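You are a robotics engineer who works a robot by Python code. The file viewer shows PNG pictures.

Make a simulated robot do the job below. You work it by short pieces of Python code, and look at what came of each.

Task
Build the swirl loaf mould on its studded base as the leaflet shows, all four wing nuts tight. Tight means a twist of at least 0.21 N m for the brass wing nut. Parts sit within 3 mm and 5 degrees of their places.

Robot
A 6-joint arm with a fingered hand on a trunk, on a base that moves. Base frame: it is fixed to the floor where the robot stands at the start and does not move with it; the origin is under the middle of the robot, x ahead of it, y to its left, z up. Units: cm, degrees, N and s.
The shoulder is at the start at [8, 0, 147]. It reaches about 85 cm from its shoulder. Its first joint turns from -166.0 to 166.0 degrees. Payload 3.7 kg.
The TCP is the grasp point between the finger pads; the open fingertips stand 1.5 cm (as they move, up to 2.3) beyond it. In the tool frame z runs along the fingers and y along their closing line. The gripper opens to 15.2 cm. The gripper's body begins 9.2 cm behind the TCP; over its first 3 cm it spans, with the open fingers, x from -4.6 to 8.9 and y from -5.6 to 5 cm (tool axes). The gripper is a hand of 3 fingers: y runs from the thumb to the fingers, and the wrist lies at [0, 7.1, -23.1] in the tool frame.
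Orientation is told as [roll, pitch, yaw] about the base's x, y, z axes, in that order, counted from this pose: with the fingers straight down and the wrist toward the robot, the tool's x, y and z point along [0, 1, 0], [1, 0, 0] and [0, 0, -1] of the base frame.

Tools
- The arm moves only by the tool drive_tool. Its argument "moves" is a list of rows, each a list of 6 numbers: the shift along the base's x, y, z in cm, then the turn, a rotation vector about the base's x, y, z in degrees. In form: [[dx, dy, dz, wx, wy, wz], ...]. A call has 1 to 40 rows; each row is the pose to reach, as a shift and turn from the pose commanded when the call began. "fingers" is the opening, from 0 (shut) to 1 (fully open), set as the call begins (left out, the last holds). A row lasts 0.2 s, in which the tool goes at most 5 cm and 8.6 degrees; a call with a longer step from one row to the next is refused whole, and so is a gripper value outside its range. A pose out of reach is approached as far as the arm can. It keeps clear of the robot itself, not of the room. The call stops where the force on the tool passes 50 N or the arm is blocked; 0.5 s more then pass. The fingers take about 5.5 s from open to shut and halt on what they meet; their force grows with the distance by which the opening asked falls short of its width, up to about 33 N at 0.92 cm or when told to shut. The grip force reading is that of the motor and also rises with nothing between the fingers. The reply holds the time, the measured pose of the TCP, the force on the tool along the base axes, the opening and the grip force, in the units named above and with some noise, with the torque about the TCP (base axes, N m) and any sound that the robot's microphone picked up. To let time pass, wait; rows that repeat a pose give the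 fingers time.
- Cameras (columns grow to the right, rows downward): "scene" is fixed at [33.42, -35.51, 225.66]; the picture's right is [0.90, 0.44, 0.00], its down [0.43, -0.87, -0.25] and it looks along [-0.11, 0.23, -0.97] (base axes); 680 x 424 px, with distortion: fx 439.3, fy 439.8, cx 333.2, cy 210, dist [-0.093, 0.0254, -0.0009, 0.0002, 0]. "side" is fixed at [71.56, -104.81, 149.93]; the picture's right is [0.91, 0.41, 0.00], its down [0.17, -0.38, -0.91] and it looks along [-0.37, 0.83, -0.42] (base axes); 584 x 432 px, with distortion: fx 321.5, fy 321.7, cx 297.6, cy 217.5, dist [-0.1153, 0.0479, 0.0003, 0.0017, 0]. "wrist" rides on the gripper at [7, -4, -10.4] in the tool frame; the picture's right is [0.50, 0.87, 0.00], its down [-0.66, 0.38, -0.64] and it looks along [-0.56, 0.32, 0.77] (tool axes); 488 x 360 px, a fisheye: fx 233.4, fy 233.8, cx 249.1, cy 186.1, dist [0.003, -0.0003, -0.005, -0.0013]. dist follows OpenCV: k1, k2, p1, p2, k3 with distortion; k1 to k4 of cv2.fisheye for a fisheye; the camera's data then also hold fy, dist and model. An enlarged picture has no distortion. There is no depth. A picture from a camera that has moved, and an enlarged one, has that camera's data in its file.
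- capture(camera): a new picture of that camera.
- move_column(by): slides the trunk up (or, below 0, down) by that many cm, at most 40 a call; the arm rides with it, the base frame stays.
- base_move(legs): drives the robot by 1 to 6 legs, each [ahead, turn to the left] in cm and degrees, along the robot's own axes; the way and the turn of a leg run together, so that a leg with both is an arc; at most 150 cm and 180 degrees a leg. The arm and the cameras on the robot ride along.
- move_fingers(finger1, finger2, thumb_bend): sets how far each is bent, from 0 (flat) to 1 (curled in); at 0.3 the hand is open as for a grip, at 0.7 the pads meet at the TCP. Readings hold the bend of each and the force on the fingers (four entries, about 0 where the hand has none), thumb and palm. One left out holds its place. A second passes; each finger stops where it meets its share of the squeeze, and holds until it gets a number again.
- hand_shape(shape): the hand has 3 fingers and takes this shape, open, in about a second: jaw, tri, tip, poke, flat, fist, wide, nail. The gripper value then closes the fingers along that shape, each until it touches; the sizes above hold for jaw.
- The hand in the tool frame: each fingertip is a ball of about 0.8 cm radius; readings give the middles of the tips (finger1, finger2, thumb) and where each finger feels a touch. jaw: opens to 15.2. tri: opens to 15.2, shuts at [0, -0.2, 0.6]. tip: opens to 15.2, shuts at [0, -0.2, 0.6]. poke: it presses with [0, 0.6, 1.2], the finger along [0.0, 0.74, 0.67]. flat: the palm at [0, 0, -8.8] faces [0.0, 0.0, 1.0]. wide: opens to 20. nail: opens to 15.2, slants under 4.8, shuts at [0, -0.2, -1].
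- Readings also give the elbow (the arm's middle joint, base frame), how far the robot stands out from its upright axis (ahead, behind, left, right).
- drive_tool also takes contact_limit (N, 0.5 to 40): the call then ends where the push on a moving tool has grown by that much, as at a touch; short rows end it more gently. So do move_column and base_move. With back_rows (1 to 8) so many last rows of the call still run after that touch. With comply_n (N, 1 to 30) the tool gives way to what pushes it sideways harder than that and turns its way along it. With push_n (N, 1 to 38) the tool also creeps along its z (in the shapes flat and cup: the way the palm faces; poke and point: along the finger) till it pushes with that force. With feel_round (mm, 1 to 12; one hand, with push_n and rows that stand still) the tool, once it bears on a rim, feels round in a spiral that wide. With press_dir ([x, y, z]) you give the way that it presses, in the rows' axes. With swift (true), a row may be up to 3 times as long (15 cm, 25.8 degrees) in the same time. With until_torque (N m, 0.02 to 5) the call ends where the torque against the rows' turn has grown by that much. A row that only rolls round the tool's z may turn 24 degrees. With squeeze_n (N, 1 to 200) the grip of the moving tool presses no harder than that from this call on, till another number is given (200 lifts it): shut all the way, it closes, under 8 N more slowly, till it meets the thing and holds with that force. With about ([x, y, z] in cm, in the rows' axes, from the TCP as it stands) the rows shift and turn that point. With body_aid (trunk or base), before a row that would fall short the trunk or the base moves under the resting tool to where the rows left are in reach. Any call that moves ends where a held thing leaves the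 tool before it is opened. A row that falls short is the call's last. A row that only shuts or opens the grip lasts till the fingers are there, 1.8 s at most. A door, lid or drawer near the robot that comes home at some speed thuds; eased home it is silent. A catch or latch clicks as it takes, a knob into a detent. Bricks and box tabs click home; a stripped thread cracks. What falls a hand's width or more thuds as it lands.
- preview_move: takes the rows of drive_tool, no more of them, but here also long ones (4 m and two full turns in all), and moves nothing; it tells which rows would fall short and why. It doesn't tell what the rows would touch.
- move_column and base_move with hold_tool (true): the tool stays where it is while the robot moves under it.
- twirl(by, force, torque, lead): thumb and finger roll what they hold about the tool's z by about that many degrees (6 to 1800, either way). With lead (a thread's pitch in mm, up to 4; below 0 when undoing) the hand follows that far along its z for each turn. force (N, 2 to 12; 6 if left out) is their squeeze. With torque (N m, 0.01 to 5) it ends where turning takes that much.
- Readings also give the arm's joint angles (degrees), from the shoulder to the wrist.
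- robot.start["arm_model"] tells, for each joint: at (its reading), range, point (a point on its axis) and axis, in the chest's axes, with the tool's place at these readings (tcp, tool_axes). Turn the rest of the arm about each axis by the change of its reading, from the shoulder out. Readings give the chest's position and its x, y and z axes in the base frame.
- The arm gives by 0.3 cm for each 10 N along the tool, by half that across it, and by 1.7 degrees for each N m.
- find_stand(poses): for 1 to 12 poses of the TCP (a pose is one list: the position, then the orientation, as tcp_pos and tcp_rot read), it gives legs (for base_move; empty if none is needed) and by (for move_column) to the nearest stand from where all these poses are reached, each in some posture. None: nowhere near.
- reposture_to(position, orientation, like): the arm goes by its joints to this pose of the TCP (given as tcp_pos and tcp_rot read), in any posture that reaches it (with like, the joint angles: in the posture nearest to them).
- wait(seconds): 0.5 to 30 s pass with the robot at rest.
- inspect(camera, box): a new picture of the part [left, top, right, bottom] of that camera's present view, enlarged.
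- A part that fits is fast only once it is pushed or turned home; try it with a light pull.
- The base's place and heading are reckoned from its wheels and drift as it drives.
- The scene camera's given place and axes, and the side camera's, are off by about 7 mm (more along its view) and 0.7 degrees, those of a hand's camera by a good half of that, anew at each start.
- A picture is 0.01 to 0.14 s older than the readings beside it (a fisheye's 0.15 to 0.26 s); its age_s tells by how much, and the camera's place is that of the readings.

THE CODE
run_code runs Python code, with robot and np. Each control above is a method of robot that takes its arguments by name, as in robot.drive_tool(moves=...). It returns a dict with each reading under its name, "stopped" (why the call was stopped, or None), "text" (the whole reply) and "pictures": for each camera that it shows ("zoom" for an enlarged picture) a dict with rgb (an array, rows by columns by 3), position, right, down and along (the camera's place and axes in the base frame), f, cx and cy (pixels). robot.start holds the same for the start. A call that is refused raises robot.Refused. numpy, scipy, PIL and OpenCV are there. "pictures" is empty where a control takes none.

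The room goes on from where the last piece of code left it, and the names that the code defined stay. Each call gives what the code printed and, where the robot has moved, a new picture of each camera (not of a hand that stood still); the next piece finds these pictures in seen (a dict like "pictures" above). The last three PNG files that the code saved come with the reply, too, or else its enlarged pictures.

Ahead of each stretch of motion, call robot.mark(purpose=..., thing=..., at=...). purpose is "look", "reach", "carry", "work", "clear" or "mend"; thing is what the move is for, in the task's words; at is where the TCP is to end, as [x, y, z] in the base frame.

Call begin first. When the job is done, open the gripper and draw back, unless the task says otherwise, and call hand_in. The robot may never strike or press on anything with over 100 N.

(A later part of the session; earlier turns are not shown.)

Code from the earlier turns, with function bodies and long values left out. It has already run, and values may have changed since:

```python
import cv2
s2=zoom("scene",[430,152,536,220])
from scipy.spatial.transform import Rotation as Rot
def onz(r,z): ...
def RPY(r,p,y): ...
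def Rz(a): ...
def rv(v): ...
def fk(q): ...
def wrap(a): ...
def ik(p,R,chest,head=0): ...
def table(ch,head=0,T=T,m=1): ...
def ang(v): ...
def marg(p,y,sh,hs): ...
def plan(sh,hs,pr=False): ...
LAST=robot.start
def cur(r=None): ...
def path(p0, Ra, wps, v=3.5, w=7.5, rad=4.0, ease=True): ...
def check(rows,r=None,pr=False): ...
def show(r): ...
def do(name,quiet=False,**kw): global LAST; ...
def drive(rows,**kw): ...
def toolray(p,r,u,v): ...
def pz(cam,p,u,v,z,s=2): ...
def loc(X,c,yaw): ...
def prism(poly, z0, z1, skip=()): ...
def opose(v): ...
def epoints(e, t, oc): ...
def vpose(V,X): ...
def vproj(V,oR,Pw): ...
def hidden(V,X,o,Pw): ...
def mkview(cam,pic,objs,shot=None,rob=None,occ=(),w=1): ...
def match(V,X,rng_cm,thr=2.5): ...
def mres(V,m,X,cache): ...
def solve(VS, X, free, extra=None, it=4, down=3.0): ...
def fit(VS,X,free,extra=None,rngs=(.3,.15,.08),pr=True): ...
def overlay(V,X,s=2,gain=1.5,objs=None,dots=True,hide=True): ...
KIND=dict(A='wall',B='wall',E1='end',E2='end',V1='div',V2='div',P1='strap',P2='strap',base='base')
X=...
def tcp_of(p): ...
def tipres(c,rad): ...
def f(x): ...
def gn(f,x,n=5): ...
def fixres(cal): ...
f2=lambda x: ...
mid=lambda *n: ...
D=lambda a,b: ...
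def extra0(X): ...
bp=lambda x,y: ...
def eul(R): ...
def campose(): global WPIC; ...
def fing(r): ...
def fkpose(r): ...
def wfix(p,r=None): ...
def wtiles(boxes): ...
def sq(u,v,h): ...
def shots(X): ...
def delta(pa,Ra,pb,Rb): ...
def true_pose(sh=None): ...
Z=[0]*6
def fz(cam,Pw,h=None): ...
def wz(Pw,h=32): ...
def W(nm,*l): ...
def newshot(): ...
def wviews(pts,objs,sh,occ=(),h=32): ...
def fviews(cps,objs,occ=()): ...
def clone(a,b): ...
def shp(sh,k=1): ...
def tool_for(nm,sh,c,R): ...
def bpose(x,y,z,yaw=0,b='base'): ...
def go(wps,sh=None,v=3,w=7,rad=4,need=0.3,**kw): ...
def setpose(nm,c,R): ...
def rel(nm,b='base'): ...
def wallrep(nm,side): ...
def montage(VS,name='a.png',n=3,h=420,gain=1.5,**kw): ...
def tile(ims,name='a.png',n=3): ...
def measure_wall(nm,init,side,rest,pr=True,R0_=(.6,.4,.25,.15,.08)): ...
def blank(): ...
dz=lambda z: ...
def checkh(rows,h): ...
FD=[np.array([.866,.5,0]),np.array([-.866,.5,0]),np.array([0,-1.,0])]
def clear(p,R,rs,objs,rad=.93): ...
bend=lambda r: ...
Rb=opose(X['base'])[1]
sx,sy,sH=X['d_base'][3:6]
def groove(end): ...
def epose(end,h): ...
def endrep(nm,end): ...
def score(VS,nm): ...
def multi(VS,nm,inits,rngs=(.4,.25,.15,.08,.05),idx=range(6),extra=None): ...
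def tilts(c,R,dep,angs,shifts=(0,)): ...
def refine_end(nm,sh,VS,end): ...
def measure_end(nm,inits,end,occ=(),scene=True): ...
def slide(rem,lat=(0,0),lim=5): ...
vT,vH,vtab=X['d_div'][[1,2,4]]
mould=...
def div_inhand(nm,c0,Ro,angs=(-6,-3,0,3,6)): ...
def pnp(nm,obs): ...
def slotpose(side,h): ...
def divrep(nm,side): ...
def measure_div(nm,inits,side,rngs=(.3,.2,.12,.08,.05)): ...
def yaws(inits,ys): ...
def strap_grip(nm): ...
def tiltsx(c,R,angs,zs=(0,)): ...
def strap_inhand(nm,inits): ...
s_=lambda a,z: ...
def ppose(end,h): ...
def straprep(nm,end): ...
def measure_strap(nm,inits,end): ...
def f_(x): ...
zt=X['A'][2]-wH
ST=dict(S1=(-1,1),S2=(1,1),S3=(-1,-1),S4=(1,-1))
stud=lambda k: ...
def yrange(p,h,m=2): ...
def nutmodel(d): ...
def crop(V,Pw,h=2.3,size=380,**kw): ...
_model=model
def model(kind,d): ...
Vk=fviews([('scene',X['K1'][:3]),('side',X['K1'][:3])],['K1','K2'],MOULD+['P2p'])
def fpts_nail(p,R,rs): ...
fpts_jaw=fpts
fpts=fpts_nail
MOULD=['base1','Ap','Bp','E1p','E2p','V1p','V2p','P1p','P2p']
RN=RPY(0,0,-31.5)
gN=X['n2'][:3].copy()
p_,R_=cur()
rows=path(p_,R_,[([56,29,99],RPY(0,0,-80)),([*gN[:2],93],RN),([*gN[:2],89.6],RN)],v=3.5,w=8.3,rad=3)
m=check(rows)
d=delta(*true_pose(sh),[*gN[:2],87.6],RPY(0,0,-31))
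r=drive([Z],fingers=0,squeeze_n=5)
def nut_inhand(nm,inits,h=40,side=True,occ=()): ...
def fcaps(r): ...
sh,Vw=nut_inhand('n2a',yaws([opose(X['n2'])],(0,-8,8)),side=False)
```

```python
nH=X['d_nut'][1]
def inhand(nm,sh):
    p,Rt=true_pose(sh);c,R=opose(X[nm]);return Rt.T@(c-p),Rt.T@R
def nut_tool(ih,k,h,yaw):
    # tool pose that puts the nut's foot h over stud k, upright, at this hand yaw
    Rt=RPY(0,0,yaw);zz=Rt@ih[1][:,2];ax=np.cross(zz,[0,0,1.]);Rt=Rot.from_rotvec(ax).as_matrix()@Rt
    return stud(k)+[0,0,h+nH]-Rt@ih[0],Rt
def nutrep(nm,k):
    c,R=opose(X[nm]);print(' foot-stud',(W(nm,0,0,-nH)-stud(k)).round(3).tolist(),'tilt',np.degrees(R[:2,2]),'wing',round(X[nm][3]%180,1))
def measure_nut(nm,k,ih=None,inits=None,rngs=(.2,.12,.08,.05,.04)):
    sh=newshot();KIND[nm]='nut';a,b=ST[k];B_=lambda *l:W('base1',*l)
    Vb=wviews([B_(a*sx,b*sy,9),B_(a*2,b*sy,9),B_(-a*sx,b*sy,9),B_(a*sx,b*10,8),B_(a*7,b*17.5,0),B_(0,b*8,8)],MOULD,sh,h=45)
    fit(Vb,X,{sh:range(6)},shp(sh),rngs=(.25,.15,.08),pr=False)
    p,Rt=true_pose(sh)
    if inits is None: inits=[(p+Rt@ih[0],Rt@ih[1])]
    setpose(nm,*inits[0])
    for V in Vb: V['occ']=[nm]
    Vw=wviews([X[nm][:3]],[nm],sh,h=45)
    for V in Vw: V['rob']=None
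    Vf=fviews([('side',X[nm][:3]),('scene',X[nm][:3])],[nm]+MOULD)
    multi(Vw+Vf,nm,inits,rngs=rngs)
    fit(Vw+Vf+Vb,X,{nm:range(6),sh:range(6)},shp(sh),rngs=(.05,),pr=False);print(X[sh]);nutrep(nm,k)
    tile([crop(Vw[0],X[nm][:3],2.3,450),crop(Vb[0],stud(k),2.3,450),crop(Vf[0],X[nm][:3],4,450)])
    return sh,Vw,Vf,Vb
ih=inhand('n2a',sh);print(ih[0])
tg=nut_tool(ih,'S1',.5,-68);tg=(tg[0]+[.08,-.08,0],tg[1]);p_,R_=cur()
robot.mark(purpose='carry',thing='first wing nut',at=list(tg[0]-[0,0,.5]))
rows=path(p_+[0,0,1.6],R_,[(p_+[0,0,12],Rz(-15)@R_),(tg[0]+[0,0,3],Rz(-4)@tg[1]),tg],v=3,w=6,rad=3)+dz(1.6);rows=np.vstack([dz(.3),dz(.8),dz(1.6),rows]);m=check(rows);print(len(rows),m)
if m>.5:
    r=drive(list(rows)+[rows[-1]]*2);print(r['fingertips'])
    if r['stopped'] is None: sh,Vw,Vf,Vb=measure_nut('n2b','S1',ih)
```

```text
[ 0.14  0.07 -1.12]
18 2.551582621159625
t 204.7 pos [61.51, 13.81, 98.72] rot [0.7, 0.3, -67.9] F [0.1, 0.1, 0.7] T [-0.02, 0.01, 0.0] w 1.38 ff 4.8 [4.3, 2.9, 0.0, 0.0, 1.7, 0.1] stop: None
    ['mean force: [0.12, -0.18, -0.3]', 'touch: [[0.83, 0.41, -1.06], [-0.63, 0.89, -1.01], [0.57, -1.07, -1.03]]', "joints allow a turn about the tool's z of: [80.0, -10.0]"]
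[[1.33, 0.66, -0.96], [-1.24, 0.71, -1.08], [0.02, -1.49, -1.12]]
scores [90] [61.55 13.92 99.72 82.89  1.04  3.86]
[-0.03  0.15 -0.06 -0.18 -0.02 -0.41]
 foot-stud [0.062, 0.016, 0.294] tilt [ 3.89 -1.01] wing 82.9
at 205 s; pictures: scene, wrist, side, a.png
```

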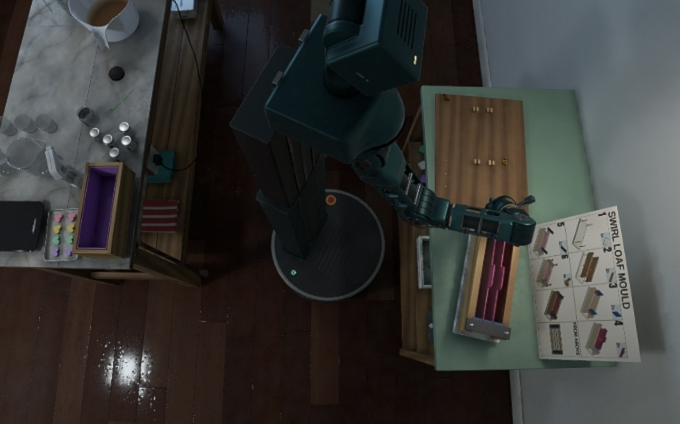

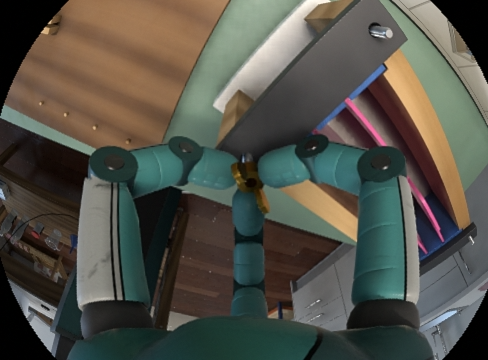

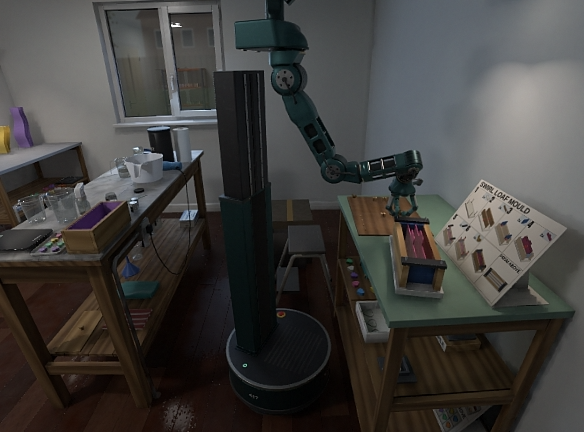

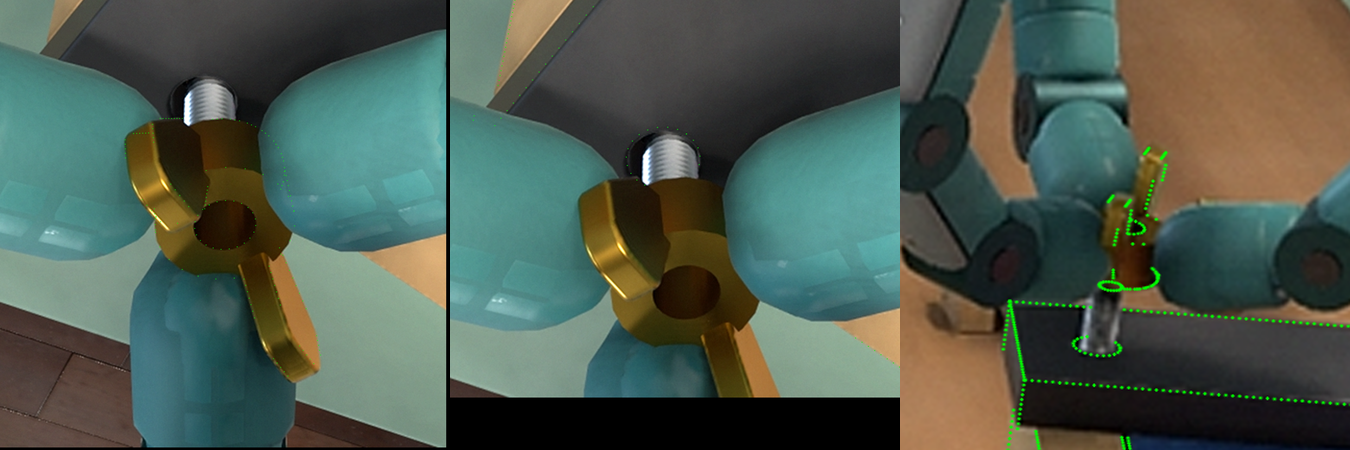

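```python
_model2=model
def model(kind,d):
    if kind=='stud': return [('Y',np.array([0,0,-1.0]),np.array([0,0,-.15]),d[0]),('Y',np.array([0,0,-.92]),np.array([0,0,-.2]),d[0]),('Y',np.array([0,0,-1.1]),np.array([0,0,-.1]),d[0])],[([-.2,-.2,-1.2],[.2,.2,-.05])]
    return _model2(kind,d)
X['d_stud']=np.array([.305])
def studfit(k,nm,VS):
    KIND['st']='stud';X['st']=np.r_[stud(k),0,0,0];s0=X['st'].copy()
    VV=[dict(V,objs=['st'],occ=[nm],M=[],w=2) for V in VS]
    fit(VV,X,{'st':[0,1]},lambda X:(X['st']-s0)[:2]/.08,rngs=(.12,.08,.05),pr=False);print(' stud seen - model',(X['st']-s0)[:2].round(3).tolist(),[sum(len(m['t']) for m in V['M']) for V in VV],'foot - stud seen',(W(nm,0,0,-nH)-X['st'][:3]).round(3).tolist());return VV
VV=studfit('S1','n2b',Vw+Vf)
tile([crop(V,stud('S1'),1.6,450,objs=['st','n2b']) for V in VV])
```

```text
stud seen - model [-0.067, -0.021] [5, 26, 0] foot - stud seen [0.129, 0.037, 0.294]
at 205 s; pictures: a.png
```

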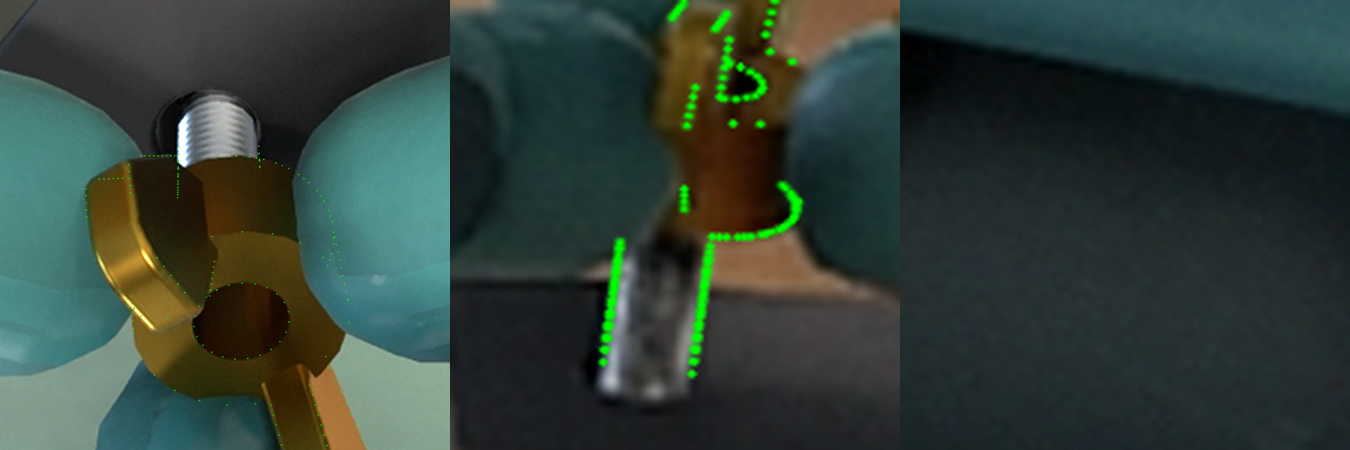

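```python
ih=inhand('n2b',sh);tg=nut_tool(ih,'S1',.2,-66);d=delta(*true_pose(sh),tg[0]+[-.055,-.02,0],tg[1]);print(d)
rows=[d*.5,d,d]+[d+dz(-z) for z in (.1,.2,.3,.4,.5,.6)];print(check(rows))
r=drive(rows,contact_limit=2);print(r['fingertips'])
sh,Vw,Vf,Vb=measure_nut('n2c','S1',ih);VV=studfit('S1','n2c',Vw+Vf[:1])
```

```text
[-0.11 -0.04 -0.09 -0.93 -3.9   2.29]
4.700139958698713
t 206.9 pos [61.28, 13.83, 98.41] rot [3.9, -2.0, -65.7] F [-0.3, 0.1, 1.4] T [0.01, 0.01, 0.01] w 1.38 ff 5.8 [4.8, 3.0, 0.0, 0.0, 2.0, 0.0] stop: stopped in row 9: the force on the tool changed by as much as was asked; the commanded pose now lies on the row's line, as far along as the tool got
    ['touch: [[0.72, 0.35, -1.0], [-0.63, 0.87, -1.08], [0.6, -1.16, -1.09]]', "joints allow a turn about the tool's z of: [80.0, -10.0]", "stopped in row 9: the force on the tool changed by as much as was asked; the commanded pose now lies on the row's line, as far along as the tool got"]
[[1.33, 0.66, -0.96], [-1.05, 0.66, -1.07], [0.02, -1.49, -1.12]]
scores [83] [61.29 13.82 99.5  85.56 -0.36 -0.36]
[-0.08 -0.02 -0.06 -0.09 -0.12  0.08]
 foot-stud [-0.138, -0.123, 0.078] tilt [-0.25  0.46] wing 85.5
 stud seen - model [0.053, 0.017] [13, 16] foot - stud seen [-0.192, -0.14, 0.078]
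at 207 s; pictures: scene, wrist, side, a.png
```

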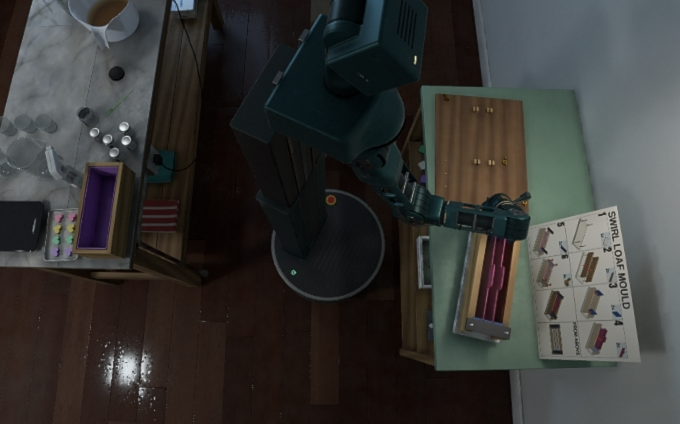

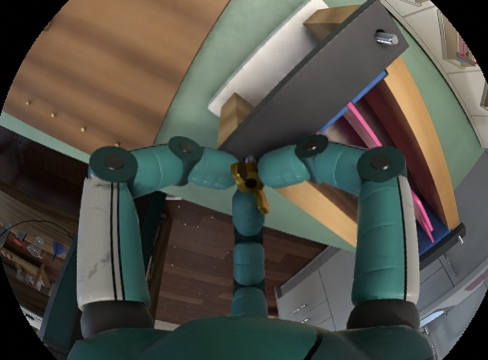

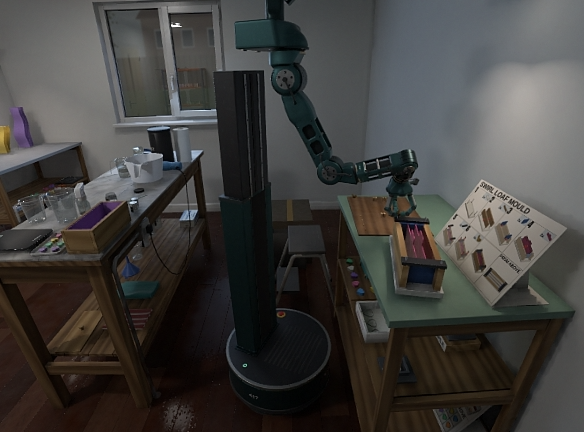

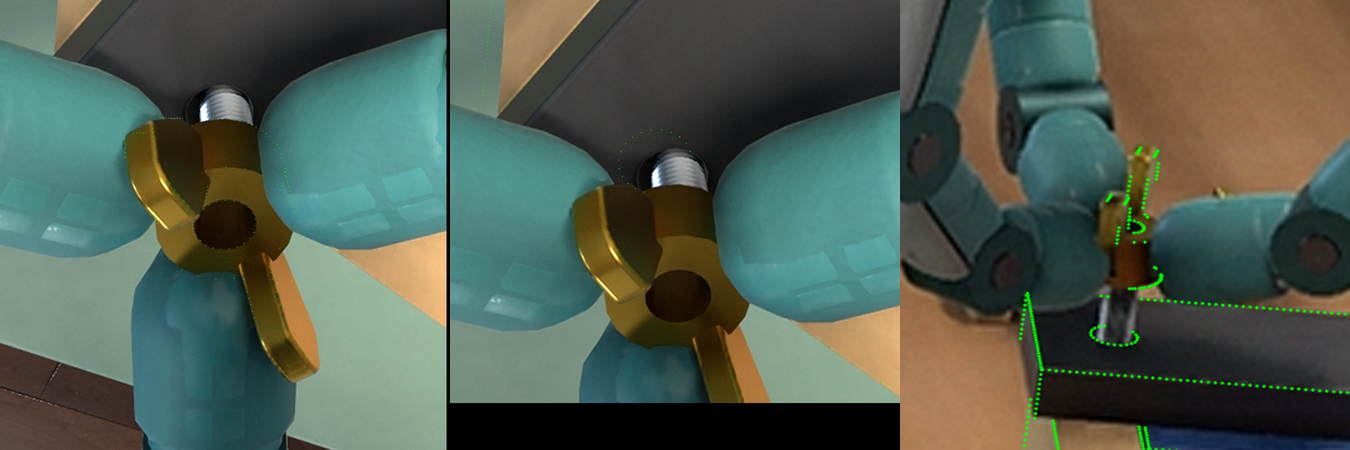

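```python
Vm=mould(('Ap','Bp','P1p','P2p','E2p'))
X[sh][:]=0
fit(Vb+Vm,X,{sh:range(6),'P2p':[0,1,3]},shp(sh),rngs=(.25,.15,.08,.05))
print(rel('P2p','base1')[0])
sh,Vw,Vf,Vb=measure_nut('n2c','S1',ih);VV=studfit('S1','n2c',Vw+Vf[:1])
montage(Vb[:4],'b.png',n=4,h=400)
```

```text
[69.79  0.14 88.3  12.39  0.    0.  ]
Ap [5.11, -0.077, 7.973] 179.97 [0.01 0.23]
Bp [-5.337, -0.064, 8.025] 0.16 [ 0.02 -0.01]
P1p [-0.0, -15.156, 8.981] -0.42 [-0.04 -0.06]
P2p [-0.096, 15.497, 8.935] 0.38 [-0.08 -0.57]
E2p [-0.394, 12.155, 8.509] -88.22 [0.53 2.73]
sh51 [-0.099, 0.053, -0.044, 0.096, -0.082, 0.077] +- [0.028, 0.026, 0.019, 0.093, 0.078, 0.066]
P2p [66.374, 15.257, 97.237, 12.798, 0.569, 0.046] +- [0.011, 0.014, 0.107]
[('wr', 25, 0.4), ('wr', 24, 0.1), ('wr', 61, 0.33), ('wr', 22, 0.5), ('wr', 53, 0.16), ('wr', 50, 0.81), ('si', 730, 0.41), ('si', 793, 0.34), ('sc', 93, 0.36), ('sc', 526, 0.54)]
[-0.09 15.5   8.93]
scores [88] [61.24 13.9  99.47 85.51 -0.27 -0.51]
[-0.11  0.05 -0.04  0.14 -0.1   0.07]
 foot-stud [-0.198, -0.035, 0.052] tilt [-0.62  0.19] wing 85.5
 stud seen - model [0.021, 0.021] [20, 14] foot - stud seen [-0.219, -0.056, 0.052]
at 207 s; pictures: a.png, b.png
```

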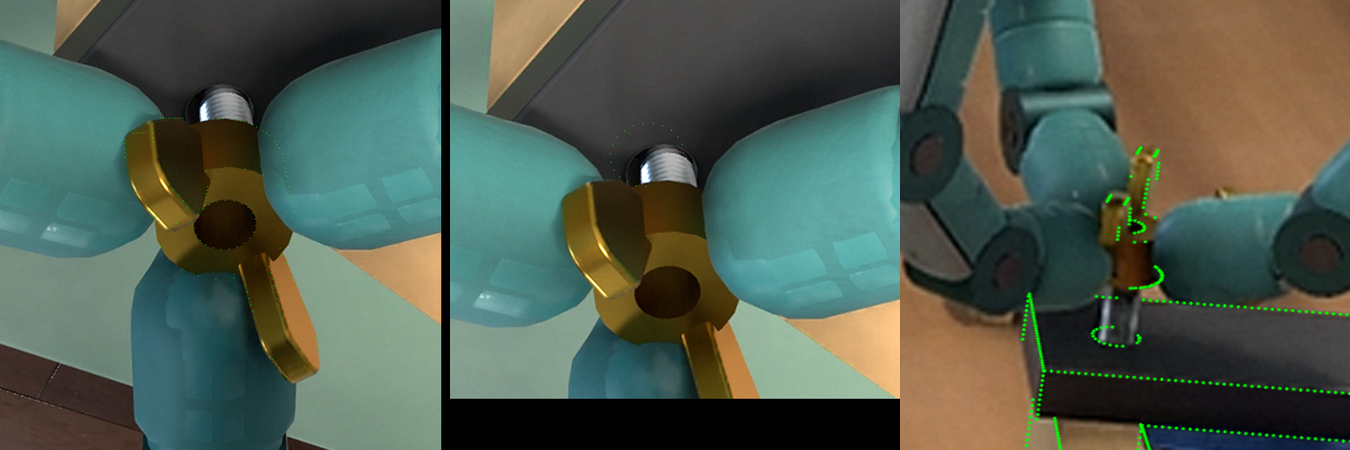

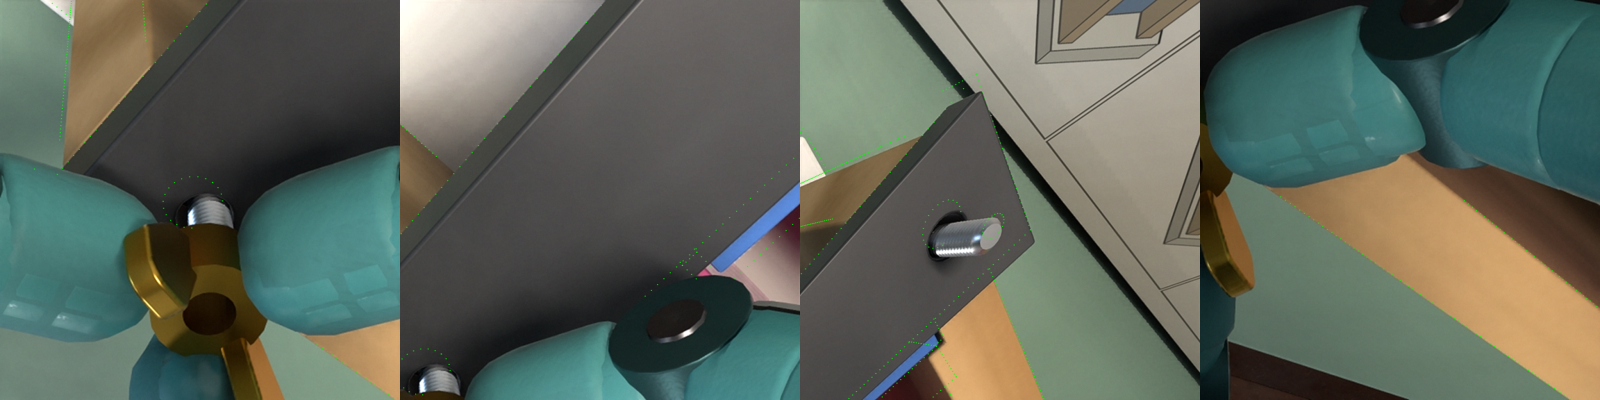

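```python
STRAPSKIP=()
X['base1'][:]=[69.78,0.145,88.30,12.455,0,0]
GOOD=dict(Ap=(5.098,-.083,8.02,180),Bp=(-5.326,-.066,8.02,.09),E1p=(-.11,-13.373,8.0,89.95),E2p=(-.13,13.384,8.0,-90.25),P1p=(-.012,-15.16,8.98,-.49),P2p=(-.077,15.39,8.98,.3))
for k,v in GOOD.items(): setpose(k,*bpose(*v,'base1'))
sh,Vw,Vf,Vb=measure_nut('n2c','S1',ih)
fit(Vb+Vf,X,{sh:range(6),'P2p':[0,1,3]},shp(sh),rngs=(.12,.08,.05));print(rel('P2p','base1')[0])
sh,Vw,Vf,Vb=measure_nut('n2c','S1',ih);VV=studfit('S1','n2c',Vw+Vf[:1])
montage(Vb[:4],'b.png',n=4,h=400)
```

```text
scores [84] [61.29 13.83 99.5  85.53 -0.34 -0.43]
[-0.08 -0.02 -0.07 -0.09 -0.13  0.07]
 foot-stud [-0.134, -0.11, 0.081] tilt [-0.42  0.35] wing 85.5
sh53 [-0.08, -0.033, -0.087, -0.076, -0.119, 0.085] +- [0.024, 0.023, 0.016, 0.075, 0.071, 0.062]
P2p [66.363, 15.148, 97.28, 12.813, 0.0, 0.0] +- [0.009, 0.011, 0.1]
[('wr', 25, 0.15), ('wr', 31, 0.17), ('wr', 58, 0.39), ('wr', 22, 0.63), ('wr', 55, 0.27), ('wr', 72, 0.51), ('si', 882, 0.82), ('sc', 87, 1.26)]
[-0.1  15.39  8.98]
scores [84] [61.29 13.83 99.5  85.56 -0.4  -0.29]
[-0.09 -0.03 -0.08 -0.07 -0.13  0.1 ]
 foot-stud [-0.132, -0.114, 0.086] tilt [-0.28  0.42] wing 85.6
 stud seen - model [0.055, -0.033] [9, 16] foot - stud seen [-0.187, -0.081, 0.086]
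at 207 s; pictures: a.png, b.png
```

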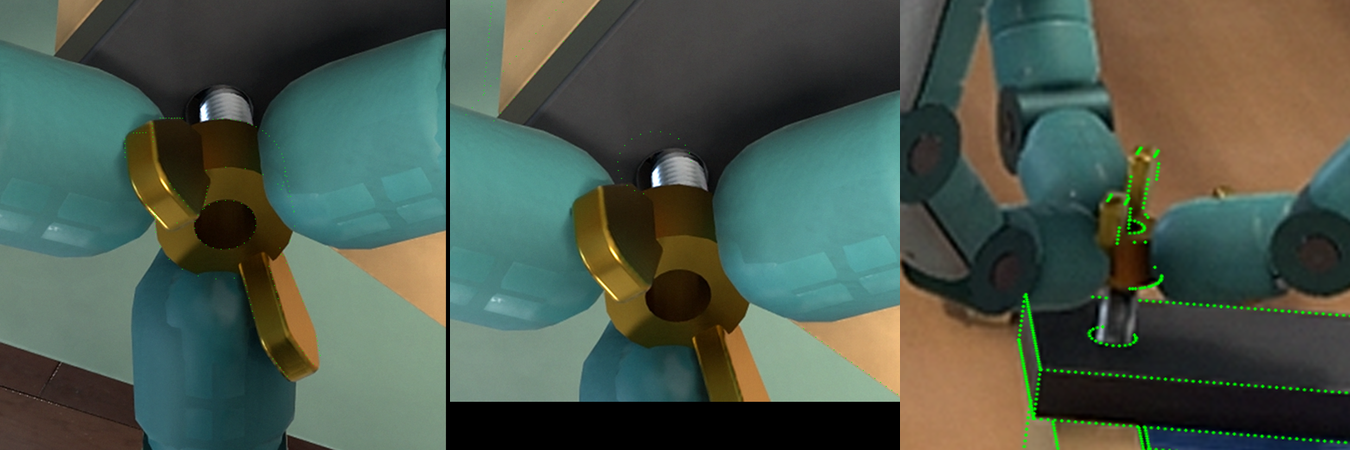

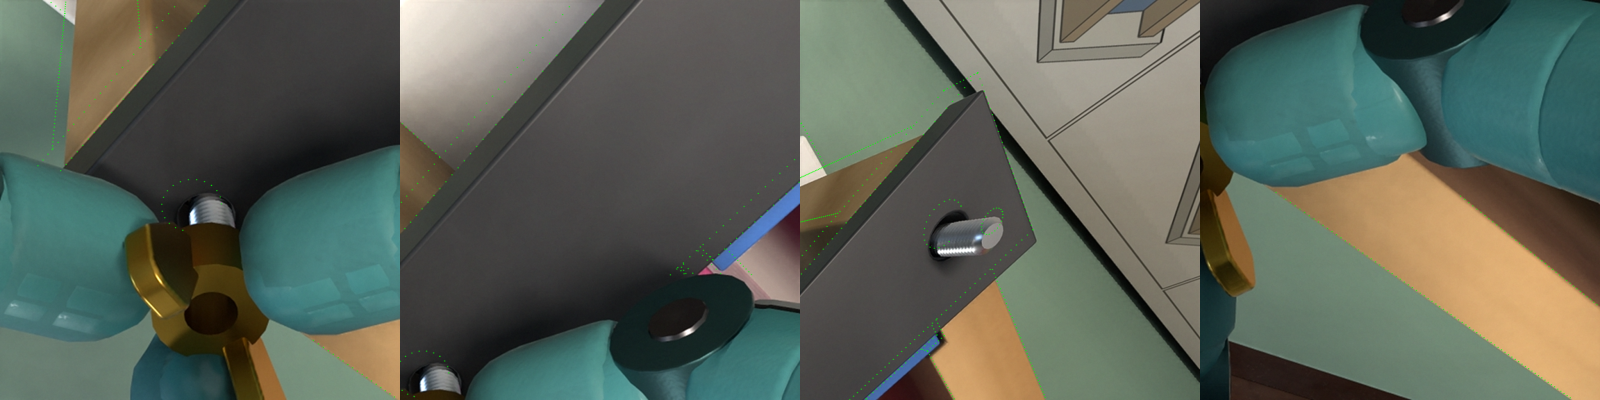

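```python
def shotfit(Vb,sh,starts=((-.1,.1,0),(-.1,.28,0),(-.1,-.05,0),(.05,.15,0),(-.25,.15,0),(-.1,.12,.25))):
    res=[]
    for s_ in starts:
        X[sh][:]=*s_,0,0,0;fit(Vb,X,{sh:range(6)},shp(sh,1.3),rngs=(.15,.1,.06),pr=False);sc_=0
        for V in Vb:
            match(V,X,.05);sc_+=sum((np.abs(mres(V,m,X,{})*m['sig']/m['ppc'])<.03).sum() for m in V['M'])
        res.append((int(sc_),X[sh].copy()))
    res.sort(key=lambda x:-x[0]);X[sh]=res[0][1];print('shot',[x[0] for x in res],X[sh])
def measure_nut(nm,k,ih=None,inits=None,rngs=(.2,.12,.08,.05,.04),pic=True):
    sh=newshot();KIND[nm]='nut';a,b=ST[k];B_=lambda *l:W('base1',*l)
    Vb=wviews([B_(a*sx,b*sy,9),B_(a*2,b*sy,9),B_(-a*sx,b*sy,9),B_(a*sx,b*10,8),B_(a*7,b*17.5,0),B_(0,b*8,8)],MOULD,sh,h=45)
    shotfit(Vb,sh)
    p,Rt=true_pose(sh)
    if inits is None: inits=[(p+Rt@ih[0],Rt@ih[1])]
    setpose(nm,*inits[0])
    for V in Vb: V['occ']=[nm]
    Vw=wviews([X[nm][:3]],[nm],sh,h=45)
    for V in Vw: V['rob']=None
    Vf=fviews([('side',X[nm][:3]),('scene',X[nm][:3])],[nm]+MOULD)
    multi(Vw+Vf,nm,inits,rngs=rngs)
    fit(Vw+Vf+Vb,X,{nm:range(6),sh:range(6)},shp(sh,1.3),rngs=(.05,),pr=False);nutrep(nm,k)
    if pic: tile([crop(Vw[0],X[nm][:3],2.3,400),crop(Vb[0],stud(k),2.3,400),crop(Vf[0],X[nm][:3],4,400)])
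    return sh,Vw,Vf,Vb
sh,Vw,Vf,Vb=measure_nut('n2c','S1',ih);VV=studfit('S1','n2c',Vw+Vf[:1])
```

```text
shot [496, 486, 474, 472, 249, 209] [-0.1   0.3  -0.15 -0.35 -0.07  0.05]
scores [91] [61.23 14.07 99.39 85.41 -0.61 -0.2 ]
 foot-stud [-0.199, 0.133, -0.025] tilt [-0.21  0.65] wing 85.4
 stud seen - model [-0.07, -0.004] [13, 23] foot - stud seen [-0.129, 0.137, -0.025]
at 207 s; pictures: a.png
```

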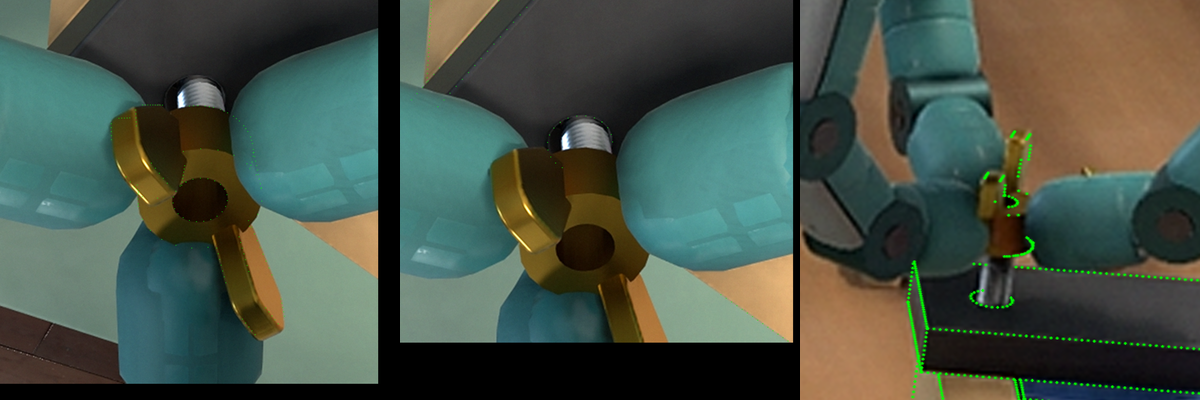

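```python
def axisplot(V,k,nm,h=1.5,size=600):
    oR=vpose(V,X);Pw=stud(k);u,v=vproj(V,oR,Pw[None])[0];s_=h*V['pic']['f']/((Pw-oR[0])@oR[1][:,2]);k_=size/(2*s_)
    M=np.array([[k_,0,-(u-s_)*k_],[0,k_,-(v-s_)*k_]]);im=cv2.warpAffine(np.clip((V['pic']['rgb']/255.)**.7*1.5*255,0,255).astype(np.uint8),M,(size,size),flags=cv2.INTER_CUBIC)
    def dots(Ps,col):
        for q in vproj(V,oR,np.array(Ps))@M[:,:2].T+M[:,2]: cv2.circle(im,(int(q[0]),int(q[1])),1,col,-1)
    a=np.linspace(0,2*np.pi,40);ci=np.c_[np.cos(a),np.sin(a),0*a]
    for z in (-.1,-1.2): dots(X['st'][:3]+ci*.305+[0,0,z],(255,0,0))
    dots([W(nm,*(q*.716+[0,0,-nH])) for q in ci],(0,255,0));dots([W(nm,*(q*.314+[0,0,-nH])) for q in ci],(0,255,0));dots([W(nm,*(q*.314)) for q in ci],(0,255,255))
    return im
tile([axisplot(V,'S1','n2c') for V in VV])
```

```text
at 207 s; pictures: a.png
```

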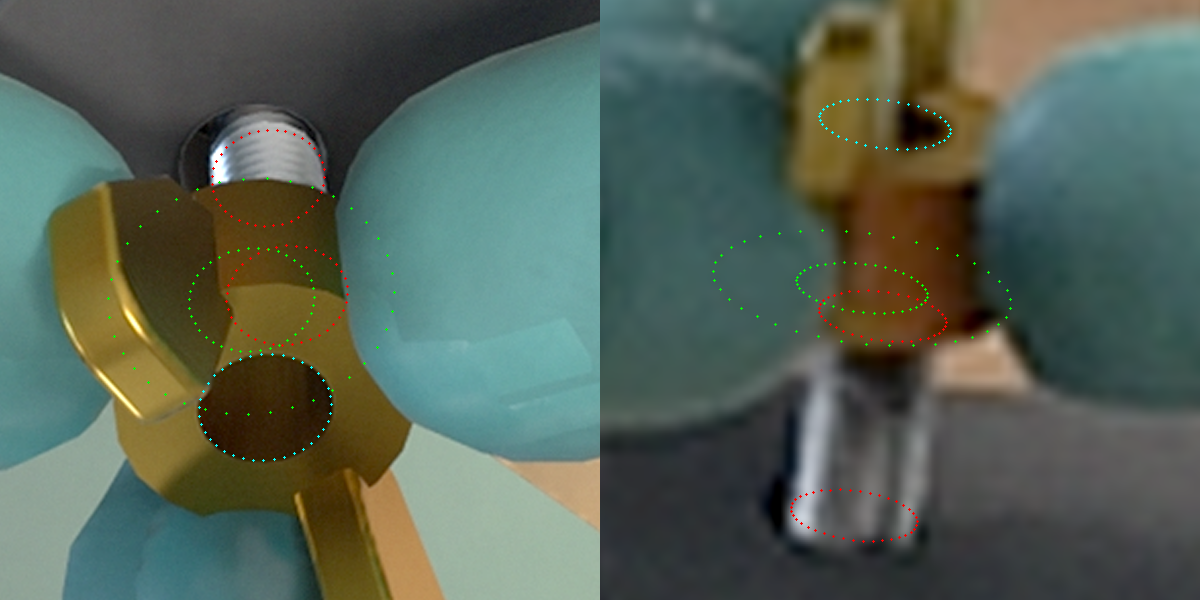

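```python
s_=lambda x,y,z:np.array([x,y,z,0,0,0.])
r=drive([s_(.04,-.04,.1),s_(.12,-.12,.1),s_(.12,-.12,0),s_(.12,-.12,-.1),s_(.12,-.12,-.2),s_(.12,-.12,-.3)],contact_limit=2.5);print(r['fingertips'])
sh,Vw,Vf,Vb=measure_nut('n2d','S1',ih,pic=False);VV=studfit('S1','n2d',Vw+Vf[:1]);tile([axisplot(V,'S1','n2d',size=450) for V in VV])
```

```text
t 208.4 pos [61.29, 13.8, 98.11] rot [3.9, -2.0, -65.7] F [0.8, 1.1, 0.3] T [0.0, 0.03, -0.02] w 1.37 ff 5.1 [4.4, 2.7, 0.1, 0.0, 1.9, 0.0] stop: None
    ['touch: [[0.79, 0.43, -1.0], [-0.58, 0.89, -1.08], [0.6, -1.12, -0.99]]', "joints allow a turn about the tool's z of: [80.0, -10.0]"]
[[1.33, 0.66, -0.96], [-1.05, 0.66, -1.07], [0.02, -1.49, -1.12]]
shot [449, 445, 426, 320, 214, 160] [-0.01  0.19  0.05 -0.42 -0.21  0.1 ]
scores [93] [61.33 13.85 99.15 85.83 -0.73  0.09]
 foot-stud [-0.094, -0.093, -0.27] tilt [0.08 0.74] wing 85.8
 stud seen - model [-0.054, -0.005] [0, 12] foot - stud seen [-0.04, -0.088, -0.27]
at 208 s; pictures: scene, wrist, side, a.png
```

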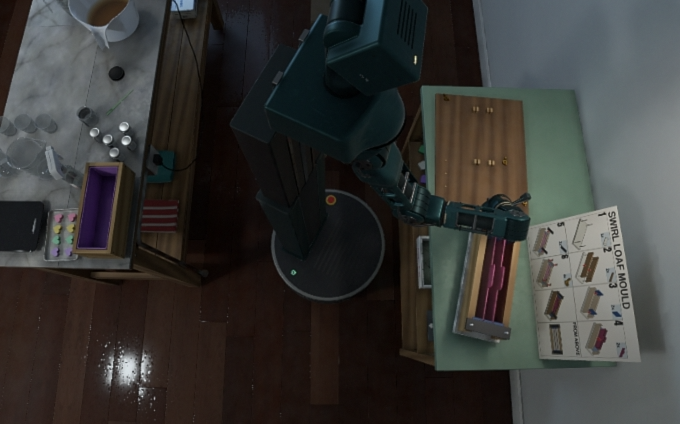

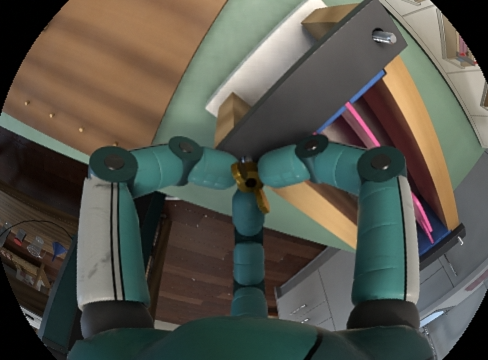

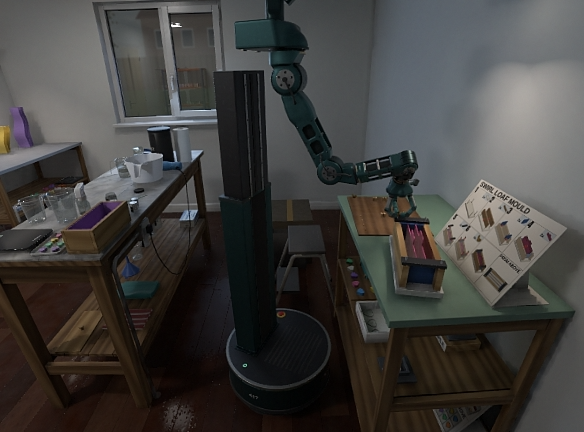

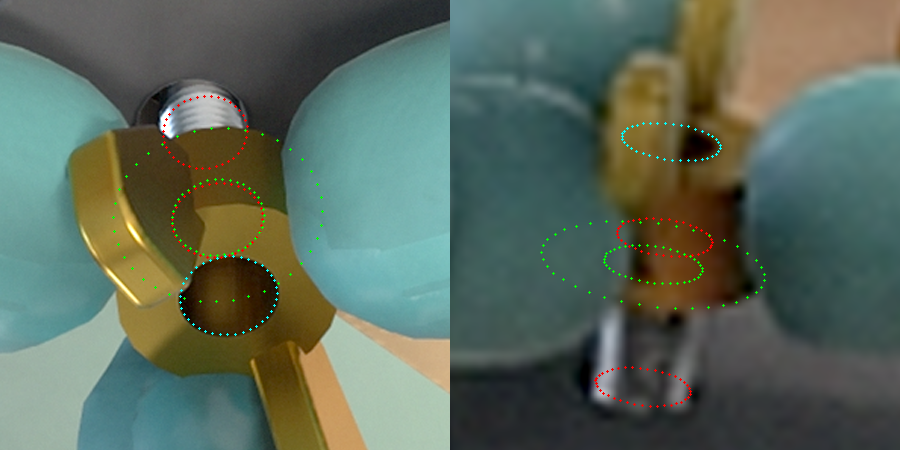

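```python
robot.mark(purpose='work',thing='first wing nut',at=list(stud('S1')))
p_,R_=cur();ab=R_@ih[0]
def turnrows(a,step=8,shift=(0,0,0)):
    n=int(np.ceil(abs(a)/step));return [np.r_[np.array(shift)*min(1,(i+1)/2),0,0,a*(i+1)/n] for i in range(n)]
def checkab(rows,ab): return check([np.r_[x[:3]+ab-rv(x[3:])@ab,x[3:]] for x in np.array(rows,float)])
rows=[s_(.02,.04,0)]*2+[x+s_(.02,.04,0) for x in turnrows(-84)];print(checkab(rows,ab))
r=drive(rows,about=ab.tolist(),push_n=2.5,press_dir=[0,0,-1]);print(r['fingertips'])
sh,Vw,Vf,Vb=measure_nut('n2e','S1',ih,pic=False);VV=studfit('S1','n2e',Vw+Vf[:1]);tile([axisplot(V,'S1','n2e',2.2,size=450) for V in VV])
```

```text
3.468155160548065
t 211.4 pos [61.46, 13.91, 97.61] rot [4.0, -2.1, -149.8] F [-1.2, 3.6, 2.0] T [-0.02, -0.02, 0.02] w 1.43 ff 5.1 [4.3, 3.1, 0.0, 0.1, 4.4, 0.1] stop: None
    ['touch: [[0.76, 0.4, -1.05], [-0.46, 0.68, -1.03], [0.42, -1.15, -1.15]]', "joints allow a turn about the tool's z of: [0.0, -90.0]"]
[[1.33, 0.66, -0.96], [-1.05, 0.55, -1.09], [-0.02, -1.36, -1.08]]
shot [264, 202, 196, 191, 189, 140] [ 0.04  0.14 -0.01 -0.   -0.11  0.45]
scores [64] [61.49 13.98 98.71  3.66 -1.05  0.2 ]
 foot-stud [0.055, 0.028, -0.698] tilt [0.23 1.02] wing 3.7
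 stud seen - model [0.0, 0.0] [0, 0] foot - stud seen [0.055, 0.028, -0.698]
at 211 s; pictures: scene, wrist, side, a.png
```

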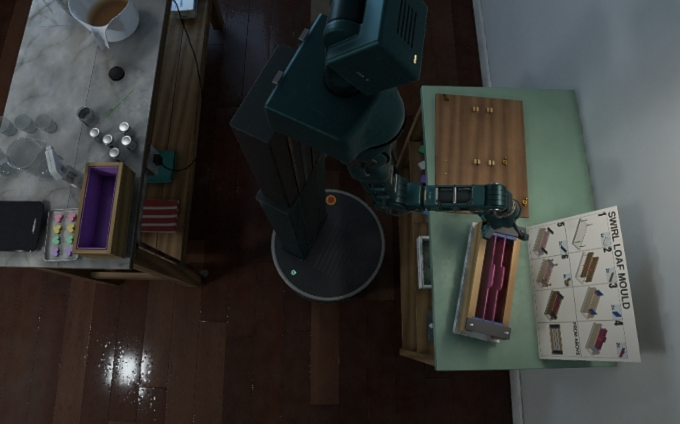

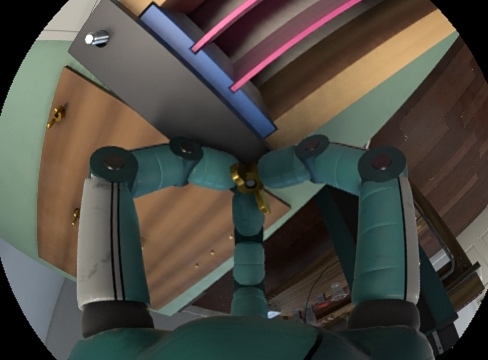

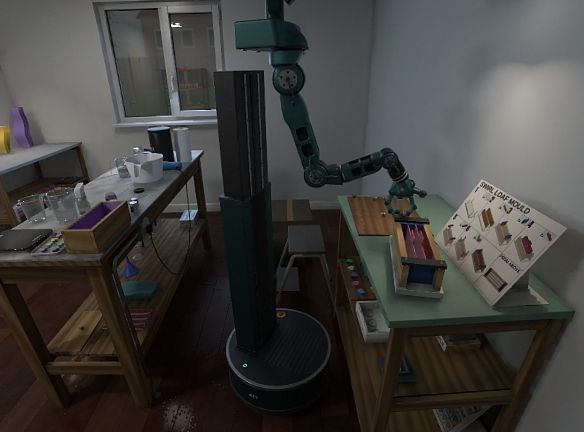

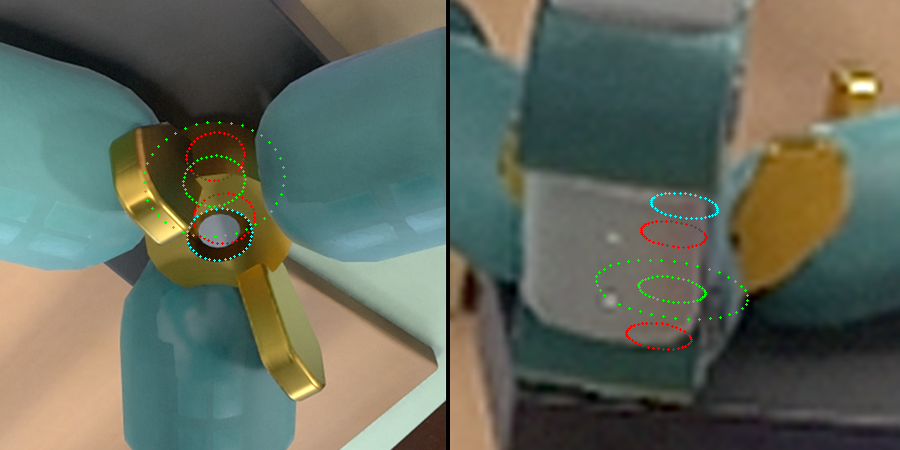

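```python
fpts=fpts_jaw
RS,RC=4.65,1.62
U2=lambda a:np.array([np.cos(np.radians(a)),np.sin(np.radians(a)),0])
def spinplan(k,ys):
    out=[];ch=np.array(LAST['chest position'])
    for y in ys:
        R=RPY(0,0,y)
        for f in range(3):
            m=99;cl=99
            for a in range(0,360,45):
                p=stud(k)+U2(a)*RC-R@FD[f]*RS;p[2]=99.9;so=ik(p,R,ch);so2=ik(p-[0,0,.6],R,ch)
                m=min(m,min(so[0][0],so2[0][1][3]-22) if so and so2 and so[0][1][6]>0 else -99);p[2]=99.3
                Ps=np.vstack([x for i,x in enumerate(fpts(p,R,[RS]*3)) if i!=f]);Ps=Ps[Ps[:,2]<100.8]
                for o in ST: cl=min(cl,np.linalg.norm((Ps-stud(o))[:,:2],axis=1).min()-2.6)
                cl=min(cl,*[min(v) for v in clear(p,R,[RS]*3,['V1p','V2p']).values()])
            if m>1.5 and cl>.4: out.append((y,f,round(float(m),1),round(float(cl),1)))
    return out
print(spinplan('S1',(-70,-80,-90,-100)))
def spinpos(k,R,f,a,zfoot,rc=RC,tip=None):
    tip=FD[f]*RS+[0,0,.6] if tip is None else np.array(tip)
    p=stud(k)+U2(a)*rc;p[2]=zfoot+1.45;return p-R@tip
R_s=RPY(0,0,-80);fp=2;a0=100;zf=stud('S1')[2]-.70
p_,R_=cur();p_=p_+OFF if 'OFF' in globals() else p_+[-.06,.14,0]
OFF=np.array([-.06,.14,0])
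c_=stud('S1').copy();c_[2]=zf+2.05
rows=[Z,dz(.1),dz(.3),dz(.6)]+list(path(p_+[0,0,.6],R_,[(c_,RPY(0,0,-105)),(spinpos('S1',R_s,fp,a0,zf),R_s)],v=1.0,w=8,rad=1)+dz(.6));print(len(rows),check(rows))
```

```text
[(-80, 0, 6.8, 2.8), (-80, 2, 3.2, 1.7), (-90, 0, 13.1, 2.8), (-90, 2, 8.0, 1.4), (-100, 0, 19.2, 2.8), (-100, 2, 13.1, 1.4)]
15 3.480739844514403
at 211 s; pictures: none, as the robot has not moved
```

```python
fp=0;a0=-70
rows=[Z,dz(.1),dz(.3),dz(.6)]+list(path(p_+[0,0,.6],R_,[(c_,RPY(0,0,-105)),(spinpos('S1',R_s,fp,a0,zf),R_s)],v=1.0,w=8,rad=1)+dz(.6));print(len(rows),check(rows))
r=drive(rows,fingers=fing(RS));print(r['fingertips'])
def tipw(f):
    p,R=cur();return p+OFF+R@np.array(LAST['fingertips'][f])
def nut_on(nm,k,wing=None,depth=None,pic=True):
    # nut coaxial on stud k: depth and wing angle
    sh=newshot();KIND[nm]='nut';a,b=ST[k];B_=lambda *l:W('base1',*l)
    Vb=wviews([B_(a*sx,b*sy,9),B_(a*2,b*sy,9),B_(-a*sx,b*sy,9),B_(a*sx,b*10,8),B_(a*7,b*17.5,0),B_(0,b*8,8)],MOULD,sh,h=45)
    if Vb: shotfit(Vb,sh,((-.1,.1,0),(-.1,.28,0),(.08,.12,0)))
    c=stud(k)+[0,0,.3];Vw=wviews([c],[nm],sh,h=45);Vf=fviews([('side',c),('scene',c)],[nm],[])
    inits=[(stud(k)+[0,0,nH-d_],Rz(w_)) for d_ in (depth or (.7,.95,1.2)) for w_ in (wing or range(0,180,20))]
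    multi(Vw+Vf,nm,inits,rngs=(.2,.12,.06),idx=range(4),extra=lambda X:(X[nm][:2]-stud(k)[:2])/.04);nutrep(nm,k)
    if pic: tile([crop(V,c,3,400) for V in Vw+Vf])
    return sh,Vw,Vf
def spin(k,f,a_to,zfoot,step=45,rc=RC,**kw):
    p,R=cur();p=p+OFF;a=ang(tipw(f)-stud(k));tip=LAST['fingertips'][f];z0=tipw(f)[2]-1.45
    n=int(np.ceil(abs(a_to)/step));rows=[np.r_[spinpos(k,R,f,a+a_to*(i+1)/n,z0+(zfoot-z0)*(i+1)/n,rc,tip)-p,0,0,0] for i in range(n)]
    m=check(rows);assert m>0,m
    r=drive(rows,**kw);e=tipw(f)-stud(k);print(' tip angle',round(ang(e)),'radius',round(np.hypot(*e[:2]),2),'z',round(e[2],2));return r
print(tipw(0)-stud('S1'))
r=spin('S1',0,-450,zf-.1,step=22.5,contact_limit=4)
sh,Vw,Vf=nut_on('n2f','S1')
```

```text
15 3.480739844514403
t 216.4 pos [57.58, 13.67, 99.77] rot [0.1, 0.3, -79.9] F [-0.2, 0.6, -0.3] T [-0.01, 0.0, -0.01] w 7.62 ff 0.1 [0.0, 0.0, 0.0, 0.0, 0.1, 0.0] stop: None
    ["joints allow a turn about the tool's z of: [70.0, -10.0]"]
[[4.05, 2.28, 0.59], [-4.07, 2.28, 0.59], [0.06, -4.65, 0.59]]
[ 0.48 -1.65  0.65]
t 218.4 pos [55.54, 15.12, 99.72] rot [0.1, 0.2, -80.4] F [-0.4, -0.3, 0.1] T [-0.02, -0.01, -0.04] w 7.6 ff 0.1 [0.3, 0.1, 0.0, 0.0, 0.0, 0.0] stop: stopped in row 6: the force on the tool changed by as much as was asked; the commanded pose now lies on the row's line, as far along as the tool got
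    ["joints allow a turn about the tool's z of: [60.0, -10.0]", "stopped in row 6: the force on the tool changed by as much as was asked; the commanded pose now lies on the row's line, as far along as the tool got"]
 tip angle -171 radius 1.59 z 0.61
shot [904, 662, 564] [ 0.05  0.04 -0.15 -0.21  0.42  0.  ]
scores [109, 105, 86, 84, 84, 82, 80, 77, 75, 70, 69, 69, 68, 68, 67, 65, 64, 58, 46, 43, 41, 41, 40, 39, 37, 37, 36] [ 61.41  13.92  98.6  161.92   0.     0.  ]
 foot-stud [-0.011, -0.008, -0.821] tilt [0. 0.] wing 161.9
at 218 s; pictures: scene, wrist, side, a.png
```

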